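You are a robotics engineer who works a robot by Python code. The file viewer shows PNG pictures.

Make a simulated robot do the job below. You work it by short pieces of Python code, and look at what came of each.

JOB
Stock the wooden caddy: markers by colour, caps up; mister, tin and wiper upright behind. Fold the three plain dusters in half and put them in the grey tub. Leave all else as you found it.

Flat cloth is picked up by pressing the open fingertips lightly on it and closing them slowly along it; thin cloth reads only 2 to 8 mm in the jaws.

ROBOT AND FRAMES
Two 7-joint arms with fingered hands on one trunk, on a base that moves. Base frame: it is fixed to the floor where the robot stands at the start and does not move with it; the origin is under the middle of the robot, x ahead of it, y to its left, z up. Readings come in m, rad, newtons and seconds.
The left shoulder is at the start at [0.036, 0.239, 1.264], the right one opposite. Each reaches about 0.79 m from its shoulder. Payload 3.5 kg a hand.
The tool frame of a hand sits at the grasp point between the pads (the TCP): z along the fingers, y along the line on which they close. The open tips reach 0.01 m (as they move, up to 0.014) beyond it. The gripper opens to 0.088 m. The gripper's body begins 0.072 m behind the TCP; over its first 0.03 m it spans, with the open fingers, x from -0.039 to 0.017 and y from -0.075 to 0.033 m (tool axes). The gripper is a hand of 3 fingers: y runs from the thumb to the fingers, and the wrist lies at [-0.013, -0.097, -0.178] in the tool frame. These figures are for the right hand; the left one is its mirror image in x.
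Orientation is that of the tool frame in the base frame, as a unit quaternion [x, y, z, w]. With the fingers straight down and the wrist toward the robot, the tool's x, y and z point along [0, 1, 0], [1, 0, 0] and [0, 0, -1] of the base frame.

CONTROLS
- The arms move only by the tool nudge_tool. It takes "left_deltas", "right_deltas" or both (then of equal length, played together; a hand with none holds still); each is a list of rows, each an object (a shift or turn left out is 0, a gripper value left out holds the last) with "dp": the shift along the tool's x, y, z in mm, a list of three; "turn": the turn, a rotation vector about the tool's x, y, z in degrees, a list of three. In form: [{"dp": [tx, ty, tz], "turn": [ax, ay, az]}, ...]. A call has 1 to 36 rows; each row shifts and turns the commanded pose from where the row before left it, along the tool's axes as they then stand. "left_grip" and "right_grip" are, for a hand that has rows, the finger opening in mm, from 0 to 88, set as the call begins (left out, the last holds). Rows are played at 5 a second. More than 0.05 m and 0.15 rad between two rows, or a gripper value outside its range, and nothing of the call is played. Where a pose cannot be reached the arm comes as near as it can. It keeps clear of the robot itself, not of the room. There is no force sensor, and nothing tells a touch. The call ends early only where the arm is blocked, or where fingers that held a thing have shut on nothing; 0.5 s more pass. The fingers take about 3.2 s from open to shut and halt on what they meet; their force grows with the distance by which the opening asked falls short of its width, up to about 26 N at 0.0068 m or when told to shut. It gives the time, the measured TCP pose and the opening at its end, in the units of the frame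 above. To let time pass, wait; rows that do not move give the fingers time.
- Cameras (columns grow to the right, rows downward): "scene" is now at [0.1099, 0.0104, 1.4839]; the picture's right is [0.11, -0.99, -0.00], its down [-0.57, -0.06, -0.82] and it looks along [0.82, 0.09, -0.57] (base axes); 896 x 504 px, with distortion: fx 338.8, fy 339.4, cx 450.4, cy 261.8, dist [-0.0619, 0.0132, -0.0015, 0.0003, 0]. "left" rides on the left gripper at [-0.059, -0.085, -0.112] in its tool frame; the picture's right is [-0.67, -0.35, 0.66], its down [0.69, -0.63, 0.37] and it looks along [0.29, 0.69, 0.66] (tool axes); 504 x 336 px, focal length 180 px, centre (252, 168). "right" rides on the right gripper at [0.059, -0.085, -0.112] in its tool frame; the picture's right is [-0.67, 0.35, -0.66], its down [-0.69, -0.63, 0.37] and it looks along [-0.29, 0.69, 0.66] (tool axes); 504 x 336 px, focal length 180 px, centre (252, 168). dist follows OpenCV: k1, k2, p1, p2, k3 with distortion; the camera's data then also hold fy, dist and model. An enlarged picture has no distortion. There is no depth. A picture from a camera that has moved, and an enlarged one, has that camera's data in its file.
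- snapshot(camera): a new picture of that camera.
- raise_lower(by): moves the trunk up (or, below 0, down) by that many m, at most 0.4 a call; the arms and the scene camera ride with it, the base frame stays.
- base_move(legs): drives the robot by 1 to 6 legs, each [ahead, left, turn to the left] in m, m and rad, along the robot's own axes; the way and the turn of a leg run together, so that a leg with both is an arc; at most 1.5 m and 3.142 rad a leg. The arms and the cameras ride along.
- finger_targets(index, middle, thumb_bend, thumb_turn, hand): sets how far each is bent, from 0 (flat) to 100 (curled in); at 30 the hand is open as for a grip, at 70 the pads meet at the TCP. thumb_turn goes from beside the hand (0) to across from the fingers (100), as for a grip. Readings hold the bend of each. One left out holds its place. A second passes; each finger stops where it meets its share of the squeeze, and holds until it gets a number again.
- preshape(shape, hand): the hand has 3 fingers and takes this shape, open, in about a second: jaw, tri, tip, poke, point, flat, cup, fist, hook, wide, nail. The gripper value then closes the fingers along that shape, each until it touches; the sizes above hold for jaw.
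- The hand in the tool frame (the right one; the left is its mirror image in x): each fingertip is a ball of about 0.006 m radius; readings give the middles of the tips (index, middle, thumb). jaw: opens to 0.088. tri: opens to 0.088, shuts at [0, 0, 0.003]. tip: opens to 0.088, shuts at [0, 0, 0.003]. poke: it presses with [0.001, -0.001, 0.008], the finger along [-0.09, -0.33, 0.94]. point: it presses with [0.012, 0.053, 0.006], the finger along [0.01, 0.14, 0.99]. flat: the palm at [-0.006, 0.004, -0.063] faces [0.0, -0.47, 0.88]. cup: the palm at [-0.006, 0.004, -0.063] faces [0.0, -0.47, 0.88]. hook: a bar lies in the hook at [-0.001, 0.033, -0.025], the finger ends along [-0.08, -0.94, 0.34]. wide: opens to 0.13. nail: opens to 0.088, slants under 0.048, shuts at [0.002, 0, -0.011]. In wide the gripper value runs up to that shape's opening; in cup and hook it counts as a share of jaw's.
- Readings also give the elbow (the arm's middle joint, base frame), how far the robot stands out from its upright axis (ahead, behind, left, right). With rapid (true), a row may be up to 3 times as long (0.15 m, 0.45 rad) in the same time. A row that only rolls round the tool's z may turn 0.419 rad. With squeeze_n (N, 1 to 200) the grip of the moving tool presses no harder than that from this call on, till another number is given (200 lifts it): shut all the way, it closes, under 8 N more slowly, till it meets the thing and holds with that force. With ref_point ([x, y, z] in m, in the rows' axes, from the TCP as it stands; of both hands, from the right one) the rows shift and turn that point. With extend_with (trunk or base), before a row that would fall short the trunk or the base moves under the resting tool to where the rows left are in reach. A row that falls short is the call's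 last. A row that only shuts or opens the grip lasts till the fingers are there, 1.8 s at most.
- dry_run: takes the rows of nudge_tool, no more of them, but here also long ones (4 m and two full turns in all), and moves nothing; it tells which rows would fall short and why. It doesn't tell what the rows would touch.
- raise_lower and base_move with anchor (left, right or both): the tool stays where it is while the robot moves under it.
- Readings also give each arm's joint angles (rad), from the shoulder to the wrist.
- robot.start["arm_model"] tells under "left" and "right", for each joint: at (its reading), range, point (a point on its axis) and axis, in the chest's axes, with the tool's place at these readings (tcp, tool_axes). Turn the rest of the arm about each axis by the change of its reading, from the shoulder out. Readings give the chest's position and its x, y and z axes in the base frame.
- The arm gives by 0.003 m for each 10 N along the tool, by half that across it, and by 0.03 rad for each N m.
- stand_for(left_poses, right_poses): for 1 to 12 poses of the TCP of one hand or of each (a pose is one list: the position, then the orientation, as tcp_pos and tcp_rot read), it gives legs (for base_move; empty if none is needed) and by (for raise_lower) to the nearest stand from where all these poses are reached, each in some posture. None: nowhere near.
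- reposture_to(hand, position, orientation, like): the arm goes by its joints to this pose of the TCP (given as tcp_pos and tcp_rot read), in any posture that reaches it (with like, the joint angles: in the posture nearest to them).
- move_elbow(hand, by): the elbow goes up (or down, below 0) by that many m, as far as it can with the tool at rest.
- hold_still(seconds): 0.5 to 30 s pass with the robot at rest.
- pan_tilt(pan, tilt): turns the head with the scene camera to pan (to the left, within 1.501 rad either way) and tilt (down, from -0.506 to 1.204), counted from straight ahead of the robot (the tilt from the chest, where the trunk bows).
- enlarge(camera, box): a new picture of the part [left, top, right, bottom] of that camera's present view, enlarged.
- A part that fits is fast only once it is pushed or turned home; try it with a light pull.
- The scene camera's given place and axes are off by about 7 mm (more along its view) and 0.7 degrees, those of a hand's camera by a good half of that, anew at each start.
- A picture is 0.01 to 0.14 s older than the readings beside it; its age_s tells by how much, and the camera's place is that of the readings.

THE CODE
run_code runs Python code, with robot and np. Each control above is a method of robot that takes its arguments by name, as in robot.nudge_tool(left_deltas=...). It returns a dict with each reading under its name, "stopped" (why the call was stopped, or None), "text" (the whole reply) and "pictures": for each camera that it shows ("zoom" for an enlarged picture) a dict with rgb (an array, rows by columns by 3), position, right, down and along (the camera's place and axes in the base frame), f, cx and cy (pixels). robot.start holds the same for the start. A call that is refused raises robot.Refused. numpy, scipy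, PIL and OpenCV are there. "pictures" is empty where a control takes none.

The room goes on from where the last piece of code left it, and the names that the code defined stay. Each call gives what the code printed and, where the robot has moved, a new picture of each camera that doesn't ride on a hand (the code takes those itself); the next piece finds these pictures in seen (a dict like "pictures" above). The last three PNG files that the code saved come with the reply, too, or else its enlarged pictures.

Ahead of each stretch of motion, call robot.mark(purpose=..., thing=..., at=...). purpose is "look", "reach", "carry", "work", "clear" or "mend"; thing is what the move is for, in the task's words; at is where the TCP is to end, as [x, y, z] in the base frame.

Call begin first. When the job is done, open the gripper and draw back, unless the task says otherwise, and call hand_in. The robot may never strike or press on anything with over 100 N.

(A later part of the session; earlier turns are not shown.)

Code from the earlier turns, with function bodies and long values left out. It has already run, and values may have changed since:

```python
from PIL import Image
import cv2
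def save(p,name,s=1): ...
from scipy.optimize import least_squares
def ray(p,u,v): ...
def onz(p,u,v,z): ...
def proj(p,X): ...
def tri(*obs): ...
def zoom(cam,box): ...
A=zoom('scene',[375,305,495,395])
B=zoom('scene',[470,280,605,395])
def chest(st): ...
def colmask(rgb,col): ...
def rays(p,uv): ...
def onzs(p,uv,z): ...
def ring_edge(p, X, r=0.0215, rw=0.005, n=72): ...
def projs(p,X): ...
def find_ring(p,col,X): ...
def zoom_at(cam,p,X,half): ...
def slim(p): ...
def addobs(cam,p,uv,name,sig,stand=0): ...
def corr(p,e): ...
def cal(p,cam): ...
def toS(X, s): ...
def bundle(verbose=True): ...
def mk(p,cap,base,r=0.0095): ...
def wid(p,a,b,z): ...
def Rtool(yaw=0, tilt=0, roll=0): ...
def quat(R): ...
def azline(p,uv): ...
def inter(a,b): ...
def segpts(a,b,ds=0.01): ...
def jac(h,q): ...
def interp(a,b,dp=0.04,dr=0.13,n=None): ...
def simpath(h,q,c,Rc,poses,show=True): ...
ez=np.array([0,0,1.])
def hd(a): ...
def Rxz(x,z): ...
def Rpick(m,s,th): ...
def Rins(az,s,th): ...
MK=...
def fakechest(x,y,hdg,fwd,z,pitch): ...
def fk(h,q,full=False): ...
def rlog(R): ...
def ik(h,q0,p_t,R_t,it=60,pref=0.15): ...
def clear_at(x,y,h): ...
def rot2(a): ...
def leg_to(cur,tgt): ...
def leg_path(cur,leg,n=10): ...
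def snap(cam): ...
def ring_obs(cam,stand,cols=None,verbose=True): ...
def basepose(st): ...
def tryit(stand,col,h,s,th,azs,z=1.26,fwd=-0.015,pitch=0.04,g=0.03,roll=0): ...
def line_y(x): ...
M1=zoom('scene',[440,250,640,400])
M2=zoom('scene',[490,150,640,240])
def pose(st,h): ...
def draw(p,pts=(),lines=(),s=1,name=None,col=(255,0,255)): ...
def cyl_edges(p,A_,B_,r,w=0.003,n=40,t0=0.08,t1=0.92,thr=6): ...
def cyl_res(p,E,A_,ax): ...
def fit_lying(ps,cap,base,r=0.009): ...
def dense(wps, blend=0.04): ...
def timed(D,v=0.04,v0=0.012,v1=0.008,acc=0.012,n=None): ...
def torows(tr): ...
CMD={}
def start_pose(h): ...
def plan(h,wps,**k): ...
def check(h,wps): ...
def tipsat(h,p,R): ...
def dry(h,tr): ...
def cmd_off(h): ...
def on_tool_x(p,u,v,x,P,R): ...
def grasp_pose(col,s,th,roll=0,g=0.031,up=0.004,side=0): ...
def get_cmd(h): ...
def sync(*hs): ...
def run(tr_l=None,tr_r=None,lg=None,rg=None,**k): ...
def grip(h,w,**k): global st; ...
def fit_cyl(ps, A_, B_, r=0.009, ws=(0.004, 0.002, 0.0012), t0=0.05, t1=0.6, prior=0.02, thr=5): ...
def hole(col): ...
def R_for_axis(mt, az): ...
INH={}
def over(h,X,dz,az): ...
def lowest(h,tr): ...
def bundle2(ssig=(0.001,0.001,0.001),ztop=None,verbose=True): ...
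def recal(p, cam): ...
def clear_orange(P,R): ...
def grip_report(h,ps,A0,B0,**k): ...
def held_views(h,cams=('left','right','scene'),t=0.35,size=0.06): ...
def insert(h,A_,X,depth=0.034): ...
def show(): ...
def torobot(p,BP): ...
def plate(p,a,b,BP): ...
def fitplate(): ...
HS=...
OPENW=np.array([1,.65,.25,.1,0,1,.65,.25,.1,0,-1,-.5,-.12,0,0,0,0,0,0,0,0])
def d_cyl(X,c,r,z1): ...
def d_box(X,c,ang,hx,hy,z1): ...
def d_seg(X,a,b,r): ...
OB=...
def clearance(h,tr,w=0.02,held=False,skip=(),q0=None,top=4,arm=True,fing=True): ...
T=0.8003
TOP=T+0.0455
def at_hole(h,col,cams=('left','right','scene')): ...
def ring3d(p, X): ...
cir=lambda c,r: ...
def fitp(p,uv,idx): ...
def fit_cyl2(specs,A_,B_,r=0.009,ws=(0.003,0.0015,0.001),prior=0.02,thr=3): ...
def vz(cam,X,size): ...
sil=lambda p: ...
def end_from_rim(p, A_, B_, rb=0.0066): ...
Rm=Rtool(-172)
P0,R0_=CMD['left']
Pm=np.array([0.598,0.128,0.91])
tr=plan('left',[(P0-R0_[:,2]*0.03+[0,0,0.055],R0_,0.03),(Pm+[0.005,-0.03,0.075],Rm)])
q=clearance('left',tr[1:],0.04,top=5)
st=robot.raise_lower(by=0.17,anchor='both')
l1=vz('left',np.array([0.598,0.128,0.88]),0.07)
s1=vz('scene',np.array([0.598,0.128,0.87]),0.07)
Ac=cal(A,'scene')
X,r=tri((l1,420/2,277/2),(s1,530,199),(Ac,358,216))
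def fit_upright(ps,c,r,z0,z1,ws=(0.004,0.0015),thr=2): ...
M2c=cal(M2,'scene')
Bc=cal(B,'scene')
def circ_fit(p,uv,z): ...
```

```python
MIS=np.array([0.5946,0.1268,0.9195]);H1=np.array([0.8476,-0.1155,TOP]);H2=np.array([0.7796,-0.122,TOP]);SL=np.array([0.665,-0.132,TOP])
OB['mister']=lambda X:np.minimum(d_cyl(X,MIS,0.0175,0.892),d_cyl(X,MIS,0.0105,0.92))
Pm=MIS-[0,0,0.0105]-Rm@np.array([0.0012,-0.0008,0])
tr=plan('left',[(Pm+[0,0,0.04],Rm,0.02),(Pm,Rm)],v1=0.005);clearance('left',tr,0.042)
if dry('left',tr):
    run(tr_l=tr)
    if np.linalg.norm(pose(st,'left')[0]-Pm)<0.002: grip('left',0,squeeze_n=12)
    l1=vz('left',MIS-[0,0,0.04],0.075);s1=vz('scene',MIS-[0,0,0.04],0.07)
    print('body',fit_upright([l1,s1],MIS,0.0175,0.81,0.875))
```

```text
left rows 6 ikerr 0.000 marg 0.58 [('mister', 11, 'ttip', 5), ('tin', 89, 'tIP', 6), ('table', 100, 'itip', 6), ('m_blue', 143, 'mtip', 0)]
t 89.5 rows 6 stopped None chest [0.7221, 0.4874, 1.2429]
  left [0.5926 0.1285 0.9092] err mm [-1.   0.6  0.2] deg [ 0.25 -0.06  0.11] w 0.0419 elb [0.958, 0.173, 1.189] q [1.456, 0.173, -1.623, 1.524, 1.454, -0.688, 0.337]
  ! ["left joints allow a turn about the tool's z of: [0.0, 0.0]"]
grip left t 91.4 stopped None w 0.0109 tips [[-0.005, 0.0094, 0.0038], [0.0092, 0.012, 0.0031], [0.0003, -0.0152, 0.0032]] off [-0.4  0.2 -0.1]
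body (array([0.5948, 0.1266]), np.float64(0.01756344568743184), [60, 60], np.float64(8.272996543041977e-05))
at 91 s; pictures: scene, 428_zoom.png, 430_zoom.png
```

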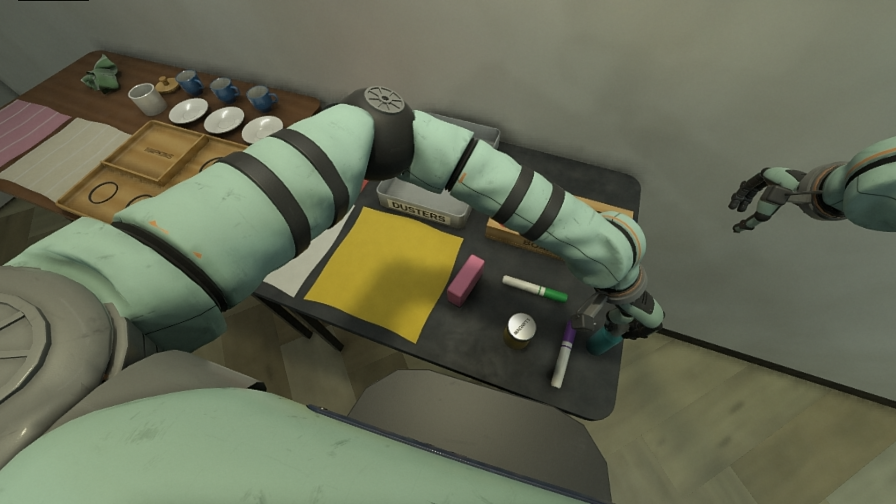

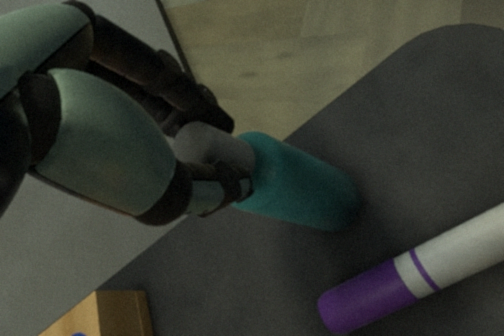

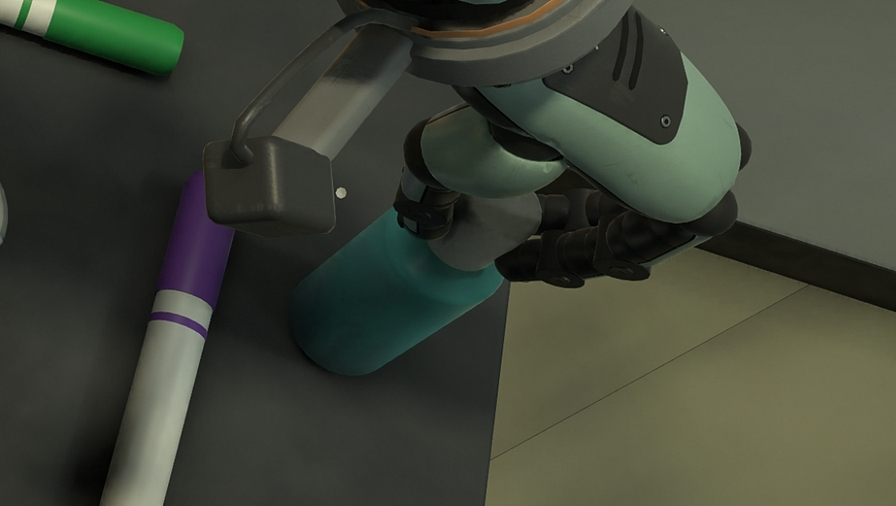

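```python
P,R=pose(st,'left');INH['left']=(R.T@(np.array([0.5948,0.1266,T])-P),R.T@(np.array([0.5948,0.1266,0.9195])-P));print(INH['left'])
def spheres(h,tr,w=0.02,held=None):
    hs=HS.copy();hs[:,1]+=OPENW*(w-0.02)/2
    if h=='left': hs[:,0]*=-1
    c,Rc=chest(st);q=np.array(st[h+'_joint angles']);out=[]
    for p,R in tr:
        q,ep,er,P=ik(h,q,Rc.T@(p-c),Rc.T@R,20,pref=0.05);P=P@Rc.T+c
        X=[p+hs[:,:3]@R.T]+[P[5]+(P[3]-P[5])*t for t in(.2,.4,.6,.8,1)];r=list(hs[:,3])+[.052]*4+[.06]
        if held: a,b=INH[h];X+=[p+R@(a+(b-a)*t) for t in(0.1,0.4,0.7)];r+=[held]*3
        out.append((np.vstack(X),np.array(r)))
    return out
def pad(a,b):
    n=max(len(a),len(b));return a+[a[-1]]*(n-len(a)),b+[b[-1]]*(n-len(b))
def two_arm(trl,trr,hl=None,hr=None,wl=0.02,wr=0.02):
    trl,trr=pad(trl,trr);sl,sr=spheres('left',trl,wl,hl),spheres('right',trr,wr,hr)
    d=[(np.linalg.norm(a[0][:,None]-b[0][None],axis=2)-a[1][:,None]-b[1][None]).min() for a,b in zip(sl,sr)];print('arm-arm mm',round(min(d)*1000),'row',int(np.argmin(d)),'of',len(d)-1)
del OB['mister']
P0,R0_=CMD['left'];Pw=H1+[0,0,0.016]-R0_@INH['left'][0]
trl=plan('left',[(P0+[0.01,-0.005,0.165],R0_,0.07),(Pw+[-0.005,0.005,0.105],R0_,0.05),(Pw,R0_)],v0=0.006,v1=0.006,v=0.035,acc=0.008)
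clearance('left',trl[2:],held=True)
Pg,Rg=grasp_pose('green',-1,2,0,g=0.044,up=0.0025,side=0.0005)
trr=plan('right',[(Pg+[-0.01,0,0.13],Rg,0.06),(Pg+[0,0,0.025],Rg)]);trr=[trr[0]]*(len(trl)-len(trr)+2)+trr
q=clearance('right',trr+[(Pg,Rg)],0.03);two_arm(trl,trr,0.018,None,0.02,0.03)
INH['right']=(np.array([0.109,0,0.008]),np.array([-0.021,0,0.002]))
for az in(-85,-92):
    Ph,Rh=over('right',hole('green'),-0.034,az);t2=interp((Pg,Rg),(Pg+[0,0,0.1],Rg))+interp((Pg+[0,0,0.1],Rg),(Ph+[0,0,0.08],Rh))+interp((Ph+[0,0,0.08],Rh),(Ph,Rh));clearance('right',t2[1:],0.03,q0=q,top=5)
    two_arm(trl+[trl[-1]]*2,trr+t2,0.018,0.009)
```

```text
(array([ 0.0022, -0.0012,  0.1086]), array([ 0.0017, -0.0014, -0.0106]))
left rows 19 ikerr 0.000 marg 0.21 [('caddy', 15, 'held', 19), ('table', 23, 'held', 0), ('m_orange', 33, 'held', 10), ('m_red', 42, 'held', 12)]
right rows 24 ikerr 0.000 marg 0.30 [('table', 2, 'mtip', 24), ('caddy', 40, 'mPIP', 24), ('m_blue', 46, 'itip', 16), ('tin', 48, 'cam', 24)]
arm-arm mm 48 row 7 of 23
right rows 20 ikerr 0.000 marg 0.26 [('m_orange', 5, 'tIP', 20), ('m_red', 7, 'mDIP', 20), ('tin', 29, 'wrist', 20), ('table', 43, 'cam', 20), ('caddy', 62, 'iDIP', 20)]
arm-arm mm 48 row 7 of 45
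right rows 19 ikerr 0.000 marg 0.28 [('m_red', 4, 'mDIP', 19), ('m_orange', 9, 'tIP', 19), ('tin', 18, 'wrist', 19), ('table', 43, 'cam', 19), ('caddy', 62, 'iPIP', 19)]
arm-arm mm 48 row 7 of 44
at 91 s; pictures: none, as the robot has not moved
```

```python
if dry('left',trl) and dry('right',trr):
    robot.mark(purpose='carry',thing='mister',at=list(Pw))
    run(tr_l=trl,tr_r=trr);print(st['left_fingertips'])
    c0,a=MK['green'];m=hd(a);r1=vz('right',c0,0.06);print(fit_lying([r1],c0+m*0.065,c0-m*0.065),MK['green'])
    draw(r1,[],[(c0+m*0.065,c0-m*0.065)],2,'a.png');l1=vz('left',H1+[0,0,0.03],0.07);save(l1,'b.png',2)
```

```text
DRY right right hand would fall short: row 16, 17, 18, 19, 20, 21, 22, 23 (row 16: the arm would meet the other arm; short by 0.027 m and 0.0 rad; the last pose is in reach with the trunk moved by 0.1 m; with extend_with the robot looks for a place from which the rows are in reach)
at 91 s; pictures: scene
```

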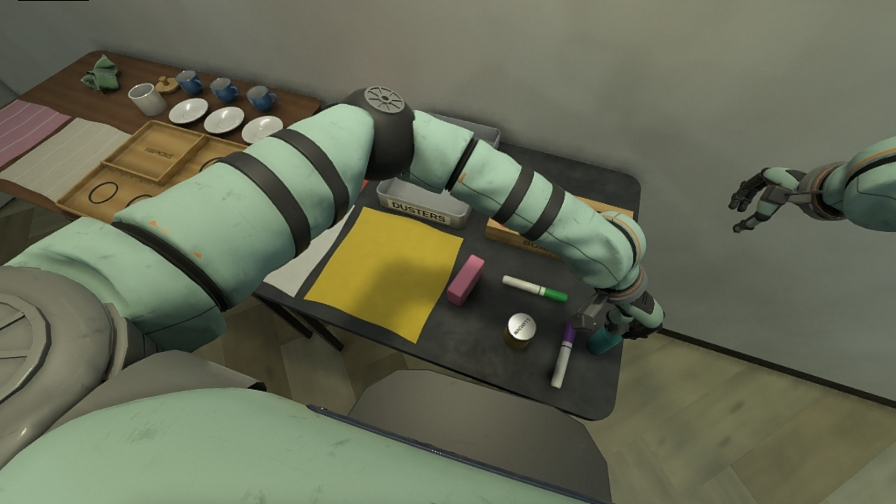

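```python
def dry2(trl,trr):
    a,b=pad(trl,trr);r=robot.dry_run(left_deltas=torows(a),right_deltas=torows(b));t=[l for l in r['text'].split('\n') if 'fingertips' not in l]
    ok=not any('short' in l for l in t)
    if not ok: print('DRY',t)
    return ok
if dry2(trl,trr):
    robot.mark(purpose='carry',thing='mister',at=list(Pw))
    run(tr_l=trl,tr_r=trr);print(st['left_fingertips'])
    c0,a=MK['green'];m=hd(a);r1=vz('right',c0,0.06);print(fit_lying([r1],c0+m*0.065,c0-m*0.065),MK['green'])
    draw(r1,[],[(c0+m*0.065,c0-m*0.065)],2,'a.png');l1=vz('left',H1+[0,0,0.03],0.07);save(l1,'b.png',2)
```

```text
t 96.6 rows 23 stopped None chest [0.7237, 0.4874, 1.2456]
  left [ 0.8459 -0.1153  0.9699] err mm [-0.2 -1.8 -0.5] deg [ 0.09 -0.08  0.03] w 0.0102 elb [0.955, 0.171, 1.204] q [1.445, 0.166, -1.089, 0.204, 2.421, -1.511, -1.004]
  right [0.6924 0.0613 0.8369] err mm [-0.   0.1  0.1] deg [0.25 0.06 0.05] w 0.0307 elb [0.392, 0.156, 1.105] q [0.923, 0.717, -1.482, 1.958, 0.742, -1.604, 2.229]
  ! ["left joints allow a turn about the tool's z of: [0.0, 0.0]", "right joints allow a turn about the tool's z of: [1.222, -6.109]"]
[[-0.005, 0.0094, 0.0038], [0.0098, 0.0131, 0.0028], [0.0003, -0.0152, 0.0032]]
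(array([0.7361, 0.0662, 0.8093]), np.float64(-174.78459033609158), np.float64(0.00898377667351144), np.float64(9.782509037499672e-05), np.float64(0.12999999999999992)) (array([0.7362, 0.0655, 0.8093]), -175.0)
at 97 s; pictures: scene, a.png, b.png
```

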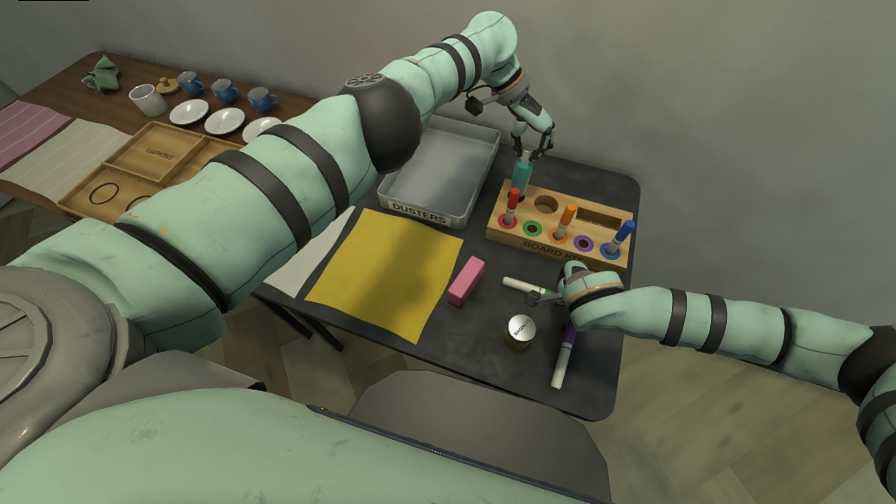

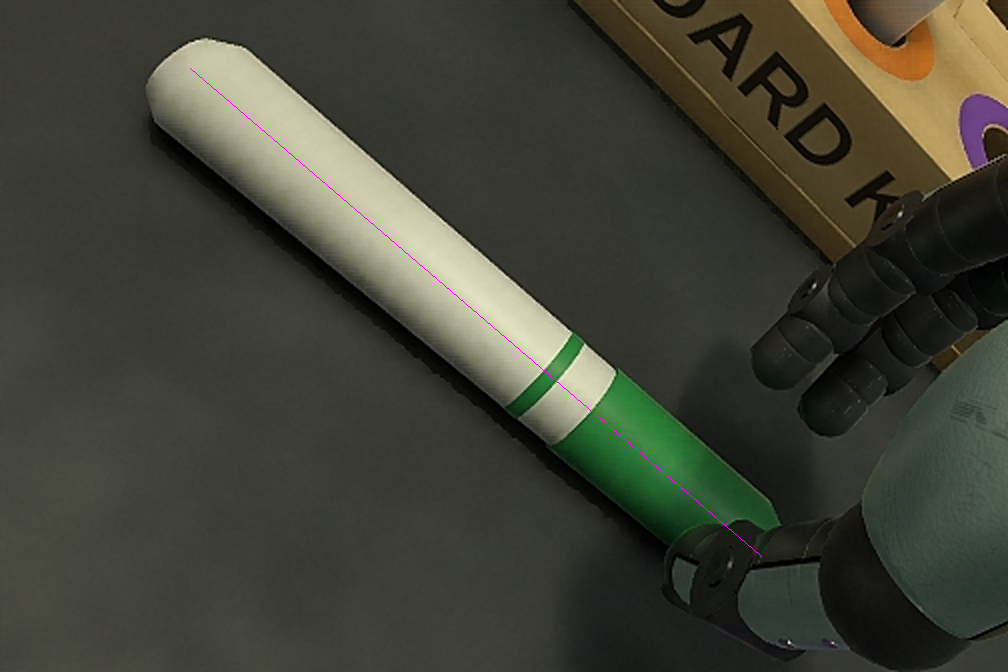

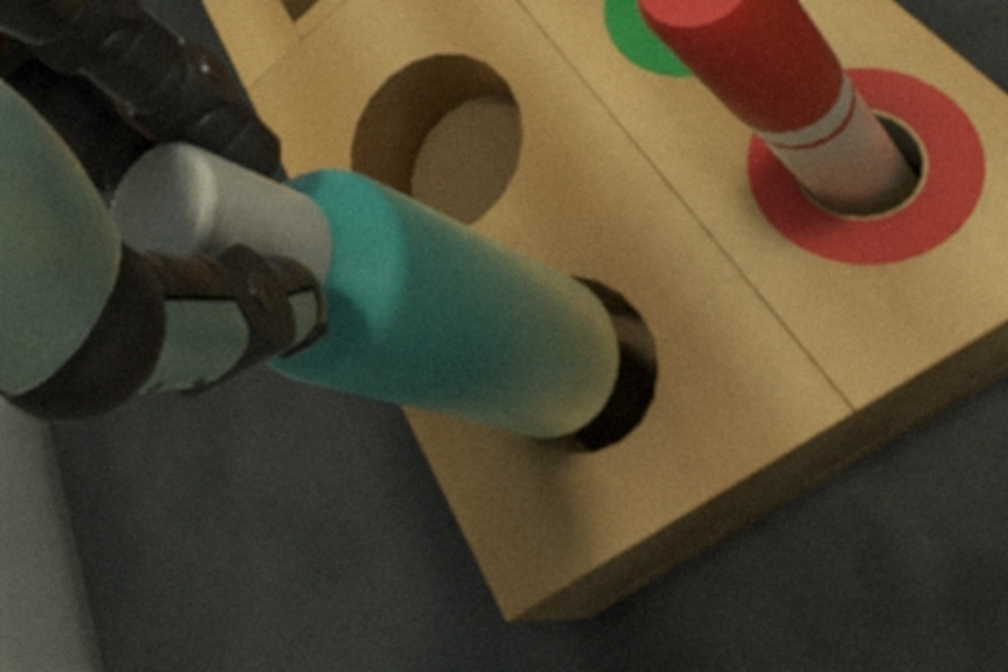

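```python
MK['green']=(np.array([0.7361,0.0662,T+0.009]),-174.8)
Pg,Rg=grasp_pose('green',-1,2,0,g=0.044,up=0.0025,side=0.0005)
robot.mark(purpose='reach',thing='green marker',at=list(Pg))
run(tr_r=plan('right',[(Pg,Rg)],v=0.012,v1=0.004))
if np.linalg.norm(pose(st,'right')[0]-Pg)<0.002:
    grip('right',0,squeeze_n=10)
    c0,a=MK['green'];m=hd(a);r1=vz('right',c0,0.06);r=fit_lying([r1],c0+m*0.065,c0-m*0.065);print(r)
    A_,B_=grip_report('right',[r1],r[0]-hd(r[1])*0.065,r[0]+hd(r[1])*0.065,prior=5)
    P0,R0_=CMD['right'];Ph,Rh=over('right',hole('green'),0.012,-87)
    tr=plan('right',[(P0+[0.005,0.0,0.10],R0_,0.06),(Ph+[0,0.012,0.045],Rh,0.03),(Ph,Rh)],v0=0.006,v1=0.006)
    clearance('right',tr[2:],held=True,top=6);two_arm([CMD['left']],tr,0.018,0.009)
```

```text
t 97.5 rows 3 stopped None chest [0.7237, 0.4874, 1.2456]
  right [0.6923 0.0617 0.8125] err mm [-0.  -0.   0.7] deg [ 0.25  0.06 -0.15] w 0.0307 elb [0.396, 0.162, 1.093] q [0.888, 0.688, -1.501, 1.888, 0.672, -1.546, 2.213]
  ! ["right joints allow a turn about the tool's z of: [1.222, -6.109]"]
grip right t 98.9 stopped None w 0.017 tips [[0.0053, 0.0141, 0.0033], [-0.0091, 0.0149, 0.0023], [-0.0003, -0.0117, 0.0023]] off [0.1 0.1 0.9]
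(array([0.7361, 0.066 , 0.8093]), np.float64(-174.2944507146068), np.float64(0.009023420952625484), np.float64(0.00011852097693347032), np.float64(0.1300000000000001))
axis [0.8008 0.0724 0.8093] [0.6714 0.0596 0.8092] [(80, 0.06)]
  along 103.7  y 15.1  up 0.3  dist 14.0
  along 118.1  y 15.9  up 0.8  dist 14.7
  along 109.0  y -10.7  up 1.1  dist 11.9
  in hand (array([ 0.1087, -0.001 ,  0.0071]), array([-0.0212,  0.0004,  0.0027]))
right rows 21 ikerr 0.000 marg 0.28 [('caddy', 12, 'held', 21), ('m_red', 22, 'iDIP', 21), ('m_orange', 24, 'tIP', 21), ('table', 30, 'held', 0), ('wiper', 43, 'held', 0), ('tin', 56, 'tIP', 0)]
arm-arm mm 53 row 23 of 23
at 99 s; pictures: scene, 445_zoom.png
```

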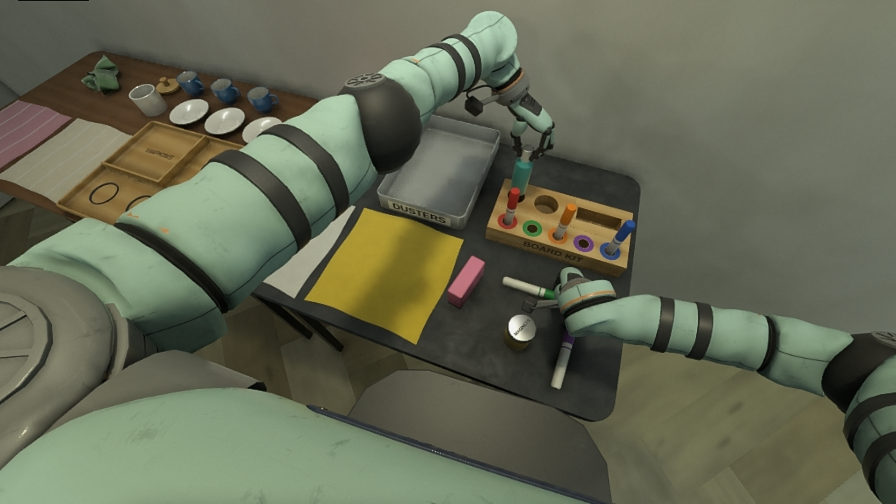

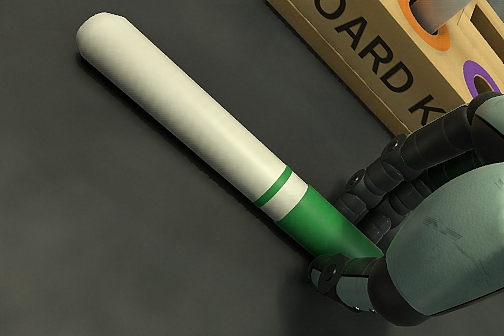

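```python
def hover_measure(h,col,others):
    P,R=pose(st,h);a,b=P+R@INH[h][0],P+R@INH[h][1]
    o1=vz(h,a+(b-a)*0.05,0.03);o2=vz(h,a+(b-a)*0.45,0.04)
    A_,B_,info=fit_cyl2([(o1,0.04,0.3),(o2,0.2,0.6)],a,b,r=0.0088,prior=0.05);print('own cam',A_,B_,info,'was',a)
    E,sc=end_from_rim(o1,A_.copy(),B_);rz=ring_edge(o1,hole(col)+[0,0,0.0008],r=0.021,rw=0.004);print('rim end',E,sc,'ring',rz,'map',hole(col))
    ims=[draw(o1,cir(E,0.0066)+cir(hole(col)+[0,0,0.0008],0.0118),[],1)]
    for cam in others:
        p=vz(cam,a,0.035);im=draw(p,cir(E,0.0066)+cir(hole(col)+[0,0,0.0008],0.0118),[],1);ims.append(cv2.resize(im,(int(336*im.shape[1]/im.shape[0]),336)))
    Image.fromarray(np.hstack(ims)).save('o.png');return E,A_,B_,rz
if dry('right',tr):
    robot.mark(purpose='carry',thing='green marker',at=list(Ph-[0,0,0.046]))
    run(tr_r=tr);print(st['right_fingertips'],st['left_fingertips'])
    E,A_,B_,rz=hover_measure('right','green',['left','scene'])
```

```text
t 104.1 rows 23 stopped None chest [0.724, 0.4872, 1.2456]
  right [ 0.787  -0.0433  0.9674] err mm [0.1 0.4 0.7] deg [ 0.22 -0.01 -0.01] w 0.0157 elb [0.521, 0.096, 1.224] q [1.531, 0.438, -2.238, 1.754, -0.082, -1.642, 1.478]
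  ! ["right joints allow a turn about the tool's z of: [1.92, -1.047]"]
[[0.0053, 0.0141, 0.0033], [-0.0097, 0.0145, 0.0026], [-0.0006, -0.0133, 0.0024]] [[-0.0039, 0.01, 0.0036], [0.0084, 0.0125, 0.0033], [0.0001, -0.0154, 0.0025]]
own cam [ 0.7898 -0.0473  0.8585] [ 0.7736 -0.0301  0.9887] [(80, 0.08), (77, 0.05)] was [ 0.7873 -0.0463  0.8585]
rim end [ 0.7867 -0.0436  0.8585] 6.4 ring (array([ 0.7884, -0.0492,  0.8466]), np.float64(0.021259134151201706), np.int64(32), np.float64(0.0002752909057470253)) map [ 0.7873 -0.0472  0.8458]
at 104 s; pictures: scene, o.png
```

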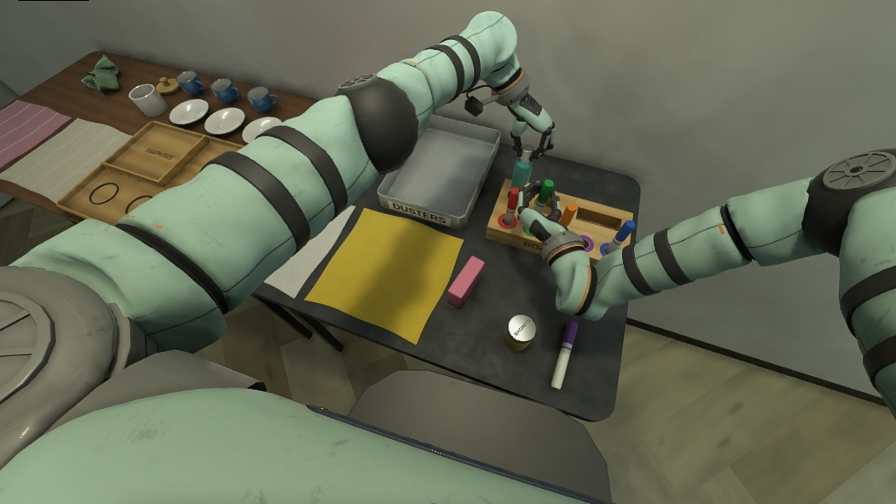

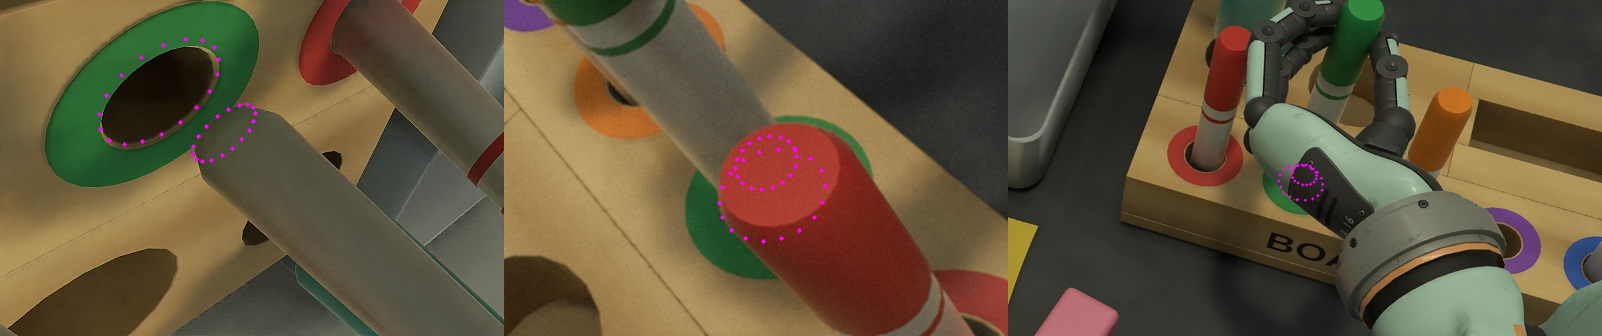

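```python
def fit_planes(specs,A_,B_,r=0.009,ws=(0.004,0.002,0.001),prior=0.02,thr=3):
    rs=np.full(len(specs),r)
    for w in ws:
        Es=[cyl_edges(p,A_,B_,rr,w,40,t0,t1,thr) for (p,t0,t1),rr in zip(specs,rs)];ax0=(B_-A_)/np.linalg.norm(B_-A_)
        u=np.cross(ax0,[0.3,0.5,0.1]);u/=np.linalg.norm(u);v=np.cross(ax0,u)
        AB=lambda x:(A_+u*x[0]+v*x[1],B_+u*x[2]+v*x[3])
        def res(x):
            a,b=AB(x);ax=(b-a)/np.linalg.norm(b-a)
            return np.concatenate([cyl_res(s[0],E,a,ax)-x[4+i] for i,(s,E) in enumerate(zip(specs,Es)) if E]+[x[:4]*prior*np.array([1,1,20,20]),(x[4:]-r)*0.5])
        f=least_squares(res,np.r_[np.zeros(4),rs],loss='cauchy',f_scale=0.0003,x_scale=1e-3);A_,B_=AB(f.x);rs=f.x[4:]
    ax=(B_-A_)/np.linalg.norm(B_-A_)
    return A_,B_,[(len(E),round(rr*1000,2),round(1000*float(np.median(np.abs(cyl_res(s[0],E,A_,ax)-rr))),2)) if E else 0 for s,E,rr in zip(specs,Es,rs)]
P,R=pose(st,'right');a,b=P+R@INH['right'][0],P+R@INH['right'][1]
o1=vz('right',a+(b-a)*0.05,0.03);o2=vz('right',a+(b-a)*0.45,0.04);l1=vz('left',a+(b-a)*0.35,0.04)
A_,B_,info=fit_planes([(o1,0.04,0.3),(o2,0.2,0.6),(l1,0.12,0.62)],a,b);print(A_,B_,info)
print(ring_edge(l1,hole('orange'),r=0.021,rw=0.004),hole('orange'),ring_edge(l1,hole('green'),r=0.021,rw=0.004),hole('green'))
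draw(l1,cir(hole('green'),0.021)+cir(hole('orange'),0.021),sil(l1),2,'a.png');draw(o1,cir(A_,0.0066)+cir(hole('green')+[0,0,0.0008],0.021),sil(o1),2,'b.png');
```

```text
[ 0.7888 -0.0459  0.8585] [ 0.7866 -0.0461  0.9885] [(80, np.float64(8.9), 0.1), (79, np.float64(9.21), 0.18), (73, np.float64(9.04), 0.08)]
None [ 0.7335 -0.0521  0.8458] None [ 0.7873 -0.0472  0.8458]
at 104 s; pictures: a.png, b.png
```

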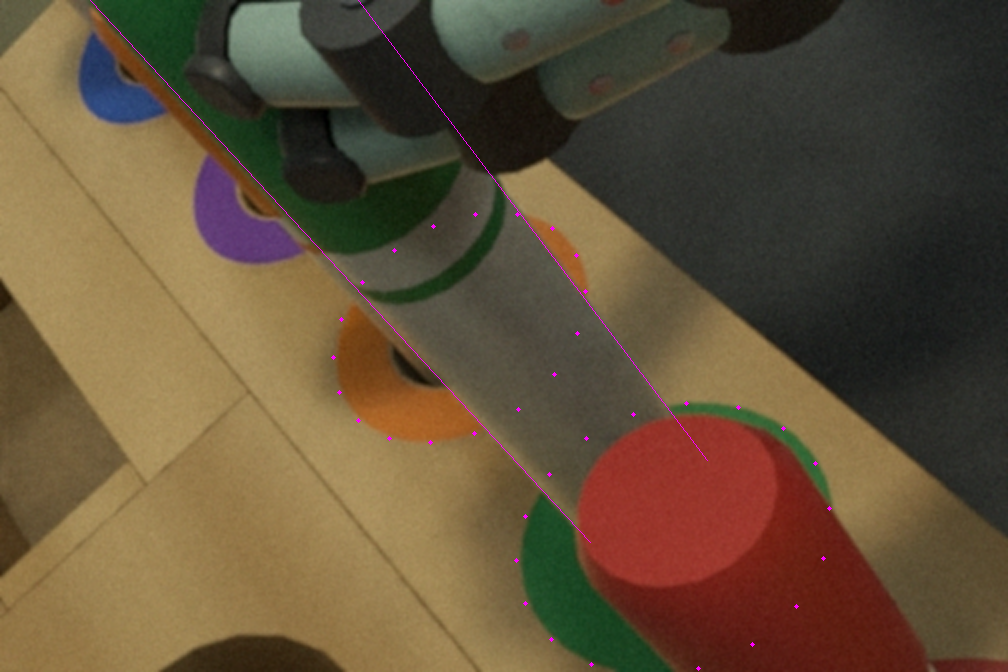

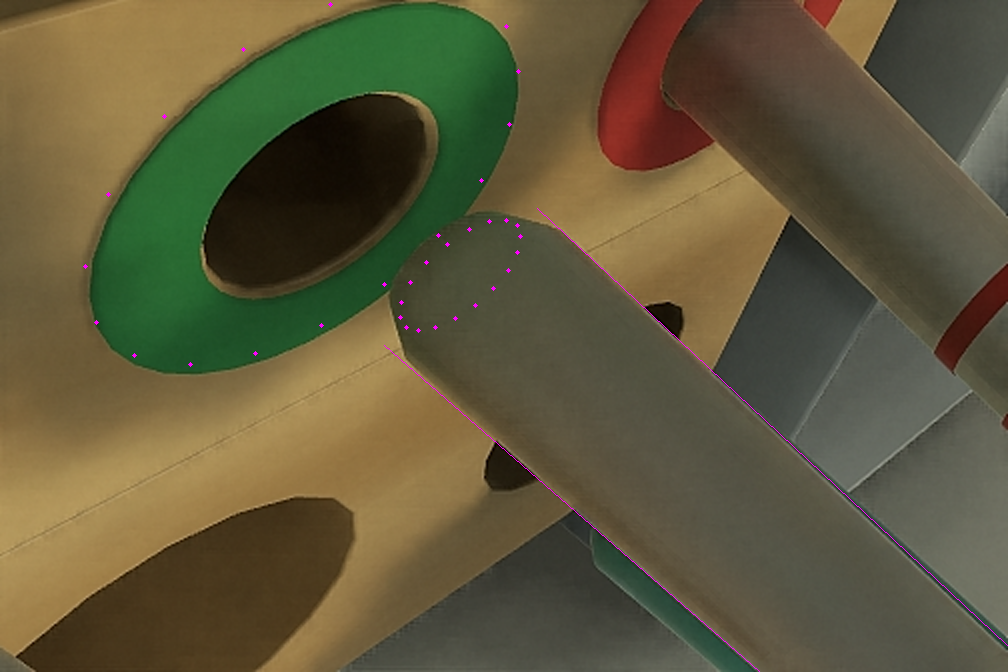

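```python
A_[2]-=0.001
tr=insert('right',A_,hole('green'),0.033)
run(tr_r=tr);print(st['right_fingertips'])
v=vz('right',hole('green')+[0,0,0.03],0.05)
P,R=pose(st,'right');a,b=P+R@INH['right'][0],P+R@INH['right'][1];print(a,b)
draw(v,[a+(b-a)*0.082/0.13,a+(b-a)*0.074/0.13],[],2,'a.png');
```

```text
t 105.8 rows 5 stopped None chest [0.7243, 0.4872, 1.2456]
  right [ 0.7855 -0.0444  0.9227] err mm [0.1 0.6 0.6] deg [ 0.22 -0.01 -0.01] w 0.0154 elb [0.52, 0.104, 1.181] q [1.4, 0.394, -2.227, 1.606, -0.178, -1.604, 1.48]
  ! ["right joints allow a turn about the tool's z of: [1.571, -1.222]"]
[[0.0053, 0.0141, 0.0033], [-0.0091, 0.014, 0.0027], [-0.0013, -0.0131, 0.0021]]
[ 0.7858 -0.0474  0.8138] [ 0.7858 -0.0479  0.9438]
at 106 s; pictures: scene, a.png
```

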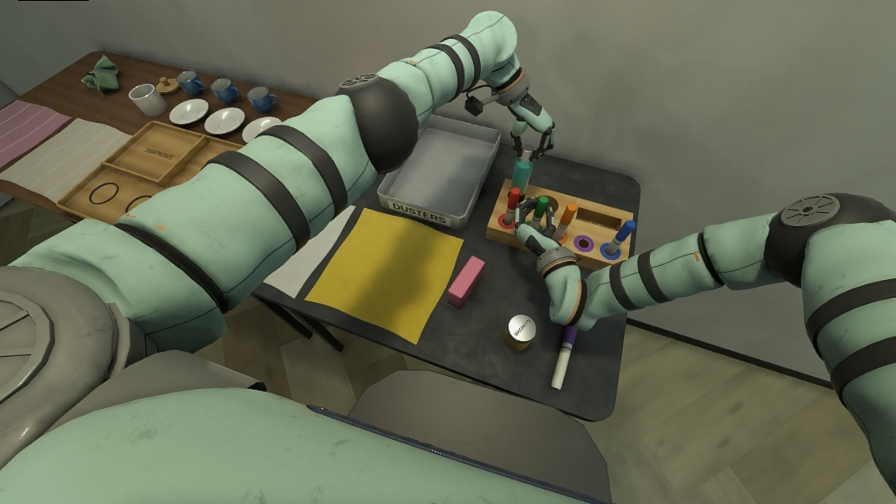

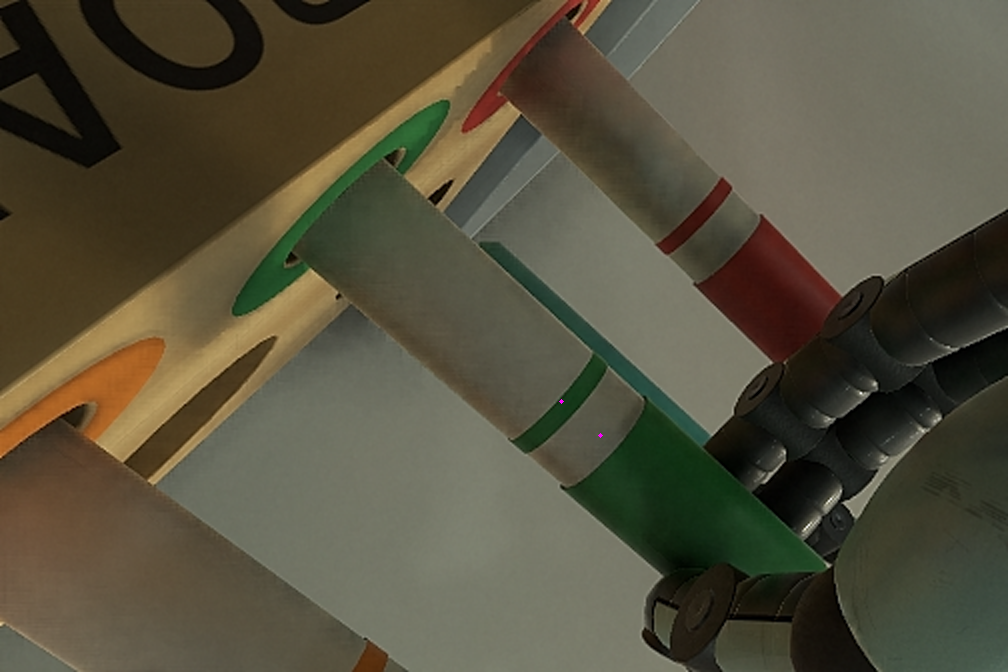

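```python
robot.mark(purpose='clear',thing='green marker',at=list(CMD['right'][0]))
grip('right',28)
OB['m_green']=lambda X:d_cyl(X,hole('green'),0.012,0.939)
M1c=cal(M1,'scene');capE=onz(M1c,543,254,T+0.009);baseE=onz(M1c,488,464,T+0.009);print(capE,baseE)
s1=vz('scene',np.array([0.644,0.166,0.81]),0.07);r=fit_lying([M1c,cal(A,'scene')],capE,baseE);print(r);MK['purple']=(r[0],r[1])
Pp,Rp=grasp_pose('purple',-1,2,0,g=0.044,up=0.0025,side=0.0005)
P0,R0_=CMD['right']
tr=plan('right',[(P0-R0_[:,2]*0.04+[0,0,0.04],R0_,0.03),(Pp+[0,0,0.11],Rp,0.05),(Pp+[0,0,0.025],Rp)])
q=clearance('right',tr[1:]+[(Pp,Rp)],0.028,top=6);print(q)
if dry('right',tr):
    robot.mark(purpose='reach',thing='purple marker',at=list(Pp))
    run(tr_r=tr,rg=30)
    c0,a=MK['purple'];m=hd(a);r1=vz('right',c0,0.06);r=fit_lying([r1],c0+m*0.065,c0-m*0.065);print(r)
    draw(r1,[c0+m*0.017],[(c0+m*0.065,c0-m*0.065)],2,'a.png')
```

```text
grip right t 106.9 stopped None w 0.0269 tips [[0.0054, 0.0193, 0.0026], [-0.0087, 0.0198, 0.0032], [-0.0012, -0.02, 0.0032]] off [-0.   0.4  0.8]
[0.6471 0.1009 0.8093] [0.6423 0.2289 0.8093]
(array([0.6442, 0.1648, 0.8078]), np.float64(-87.97413820577523), np.float64(0.00894822402856735), np.float64(0.00011501556583044022), np.float64(0.12809631405982663))
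right rows 18 ikerr 0.000 marg 0.24 [('table', 2, 'mtip', 18), ('m_green', 3, 'itip', 0), ('m_orange', 12, 'tIP', 0), ('m_red', 14, 'mDIP', 0), ('tin', 31, 'wrist', 0), ('caddy', 73, 'iDIP', 0)]
[ 1.3833  0.867  -2.1836  1.8328 -0.2268  0.0171  1.3997]
t 110.9 rows 18 stopped None chest [0.7233, 0.4871, 1.2456]
  right [0.6455 0.1217 0.8368] err mm [-0.7  0.8  0. ] deg [ 0.35 -0.11 -0.08] w 0.0301 elb [0.384, 0.116, 1.251] q [1.468, 0.904, -2.22, 1.918, -0.084, 0.003, 1.302]
  ! ["right joints allow a turn about the tool's z of: [2.793, -4.363]"]
(array([0.6441, 0.1648, 0.8078]), np.float64(-87.78344376637168), np.float64(0.009063135951688965), np.float64(5.723781837215728e-05), np.float64(0.13))
at 111 s; pictures: scene, a.png
```

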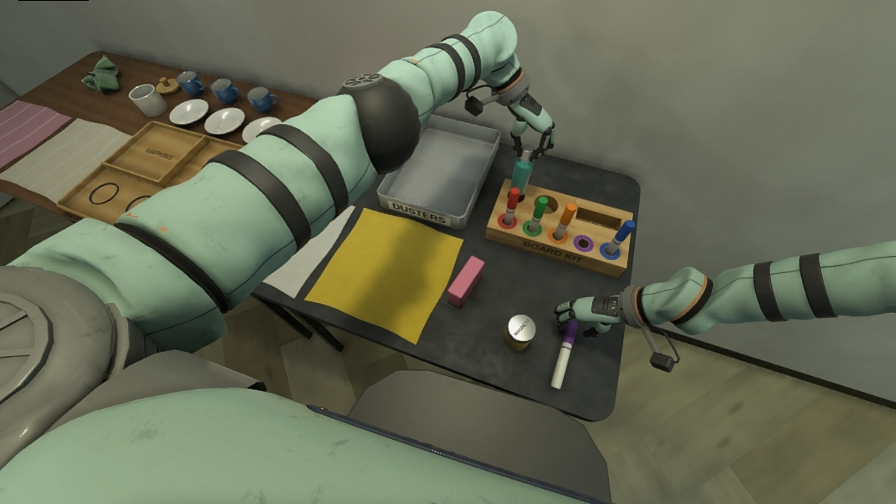

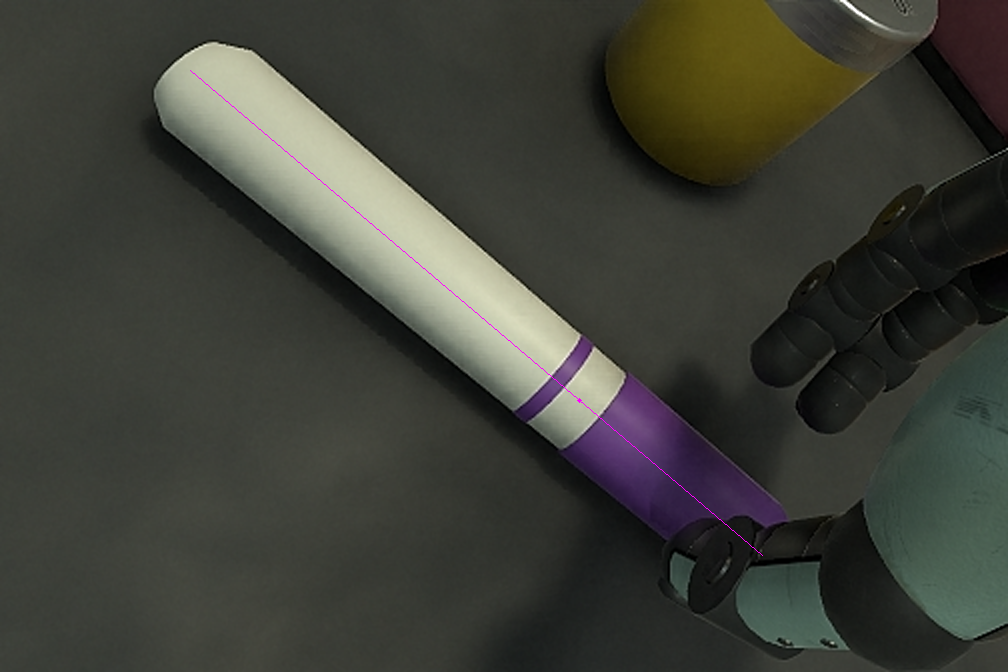

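```python
MK['purple']=(np.array([0.6438,0.1638,T+0.009]),-87.85)
Pp,Rp=grasp_pose('purple',-1,2,0,g=0.044,up=0.0023,side=0.0008)
tr=plan('right',[(Pp,Rp)],v=0.012,v1=0.004)
if dry('right',tr): run(tr_r=tr)
if np.linalg.norm(pose(st,'right')[0]-Pp)<0.002:
    grip('right',0,squeeze_n=10)
    c0,a=MK['purple'];m=hd(a);r1=vz('right',c0,0.06);r=fit_lying([r1],c0+m*0.065,c0-m*0.065);print(r)
    A_,B_=grip_report('right',[r1],r[0]-hd(r[1])*0.065,r[0]+hd(r[1])*0.065,prior=5)
    P0,R0_=CMD['right'];Ph,Rh=over('right',hole('purple'),0.012,-86)
    tr=plan('right',[(P0+[0.0,0.0,0.11],R0_,0.06),(Ph+[0,0.012,0.045],Rh,0.03),(Ph,Rh)],v0=0.006,v1=0.006)
    q=clearance('right',tr[2:],held=True,top=6);clearance('right',[(Ph-[0,0,0.045],Rh)],q0=q,top=6);print(dry('right',tr))
```

```text
t 111.7 rows 3 stopped None chest [0.7233, 0.4871, 1.2456]
  right [0.6455 0.1207 0.8126] err mm [-0.8  0.8  1. ] deg [ 0.27 -0.19 -0.21] w 0.0301 elb [0.386, 0.117, 1.228] q [1.389, 0.874, -2.187, 1.845, -0.099, 0.014, 1.274]
  ! ["right joints allow a turn about the tool's z of: [2.793, -4.363]"]
grip right t 113.1 stopped None w 0.0163 tips [[0.0053, 0.0134, 0.003], [-0.0089, 0.013, 0.0029], [-0.0007, -0.0144, 0.0027]] off [-0.9  0.7  1.1]
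(array([0.6429, 0.1638, 0.8093]), np.float64(-88.87684673436225), np.float64(0.008967778223781213), np.float64(0.0001210435596380741), np.float64(0.12999999999999998))
axis [0.6417 0.2288 0.8093] [0.6441 0.0988 0.8092] [(80, 0.07)]
  along 102.6  y 13.5  up 0.7  dist 15.0
  along 116.8  y 13.1  up 0.2  dist 14.8
  along 109.0  y -14.3  up 0.7  dist 12.7
  in hand (array([ 0.108 , -0.0001,  0.0077]), array([-0.0219, -0.002 ,  0.0026]))
right rows 17 ikerr 0.000 marg 0.25 [('caddy', 12, 'held', 17), ('m_orange', 20, 'iDIP', 17), ('m_blue', 24, 'tIP', 17), ('table', 30, 'held', 0), ('tin', 37, 'iPIP', 0), ('m_green', 65, 'iPIP', 17)]
right rows 0 ikerr 0.000 marg 0.44 [('m_orange', 8, 'mDIP', 0), ('m_blue', 9, 'tIP', 0), ('table', 43, 'cam', 0), ('m_green', 54, 'mPIP', 0), ('caddy', 61, 'iPIP', 0), ('tin', 99, 'neck', 0)]
True
at 113 s; pictures: scene, 480_zoom.png
```

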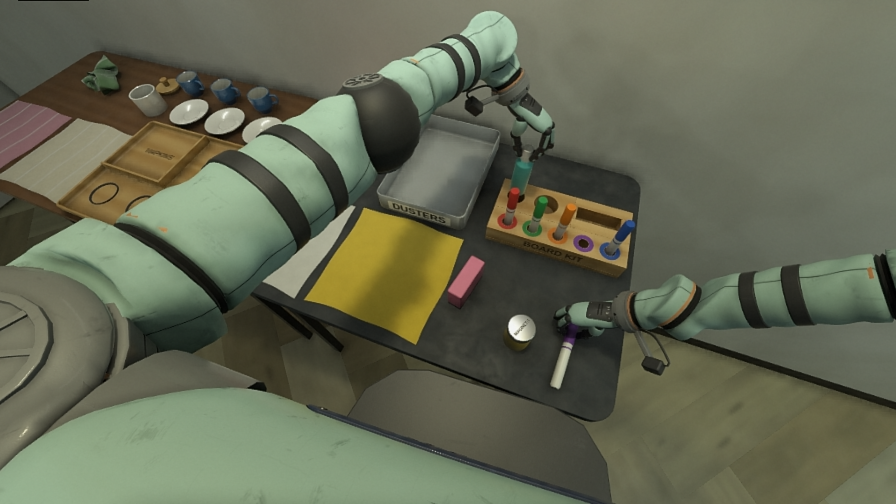

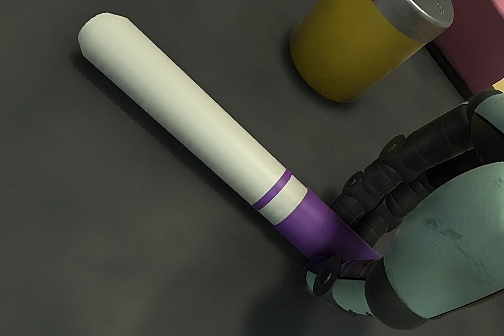

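```python
robot.mark(purpose='carry',thing='purple marker',at=list(Ph-[0,0,0.046]))
run(tr_r=tr);print(st['right_fingertips'],st['left_fingertips'])
P,R=pose(st,'right');a,b=P+R@INH['right'][0],P+R@INH['right'][1];print('was',a,b)
o1=vz('right',a+(b-a)*0.05,0.03);o2=vz('right',a+(b-a)*0.45,0.04);l1=vz('left',a+(b-a)*0.35,0.045);s1=vz('scene',a+(b-a)*0.3,0.05)
A_,B_,info=fit_planes([(o1,0.04,0.3),(o2,0.2,0.6)],a,b,prior=0.1);print(A_,B_,info)
E,sc=end_from_rim(o1,A_.copy(),B_);print('rim',E,sc,'hole',hole('purple'))
draw(l1,cir(hole('purple'),0.021),sil(l1),2,'a.png');draw(o1,cir(A_,0.0066)+cir(hole('purple')+[0,0,0.0008],0.021),sil(o1),2,'b.png');draw(s1,cir(hole('purple'),0.021),sil(s1),1,'c.png');
```

```text
t 117.4 rows 19 stopped None chest [0.7235, 0.4871, 1.2454]
  right [ 0.6804 -0.0528  0.9661] err mm [-0.6  0.4  0.1] deg [ 0.27 -0.3   0.04] w 0.0141 elb [0.39, 0.118, 1.212] q [1.339, 0.846, -2.115, 1.888, -0.529, -1.391, 1.326]
  ! ["right joints allow a turn about the tool's z of: [2.094, -3.665]"]
[[0.0047, 0.0122, 0.0033], [-0.0089, 0.013, 0.0029], [0.0008, -0.0138, 0.0023]] [[-0.0051, 0.0098, 0.0044], [0.0101, 0.0112, 0.0026], [0.0004, -0.0146, 0.0035]]
was [ 0.6795 -0.0559  0.8579] [ 0.6788 -0.0565  0.9879]
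[ 0.6759 -0.0562  0.8579] [ 0.6791 -0.0561  0.9879] [(76, np.float64(8.77), 0.06), (80, np.float64(8.71), 0.07)]
rim [ 0.6759 -0.0562  0.8579] 5.9 hole [ 0.6796 -0.0568  0.8458]
at 117 s; pictures: scene, a.png, b.png, c.png
```

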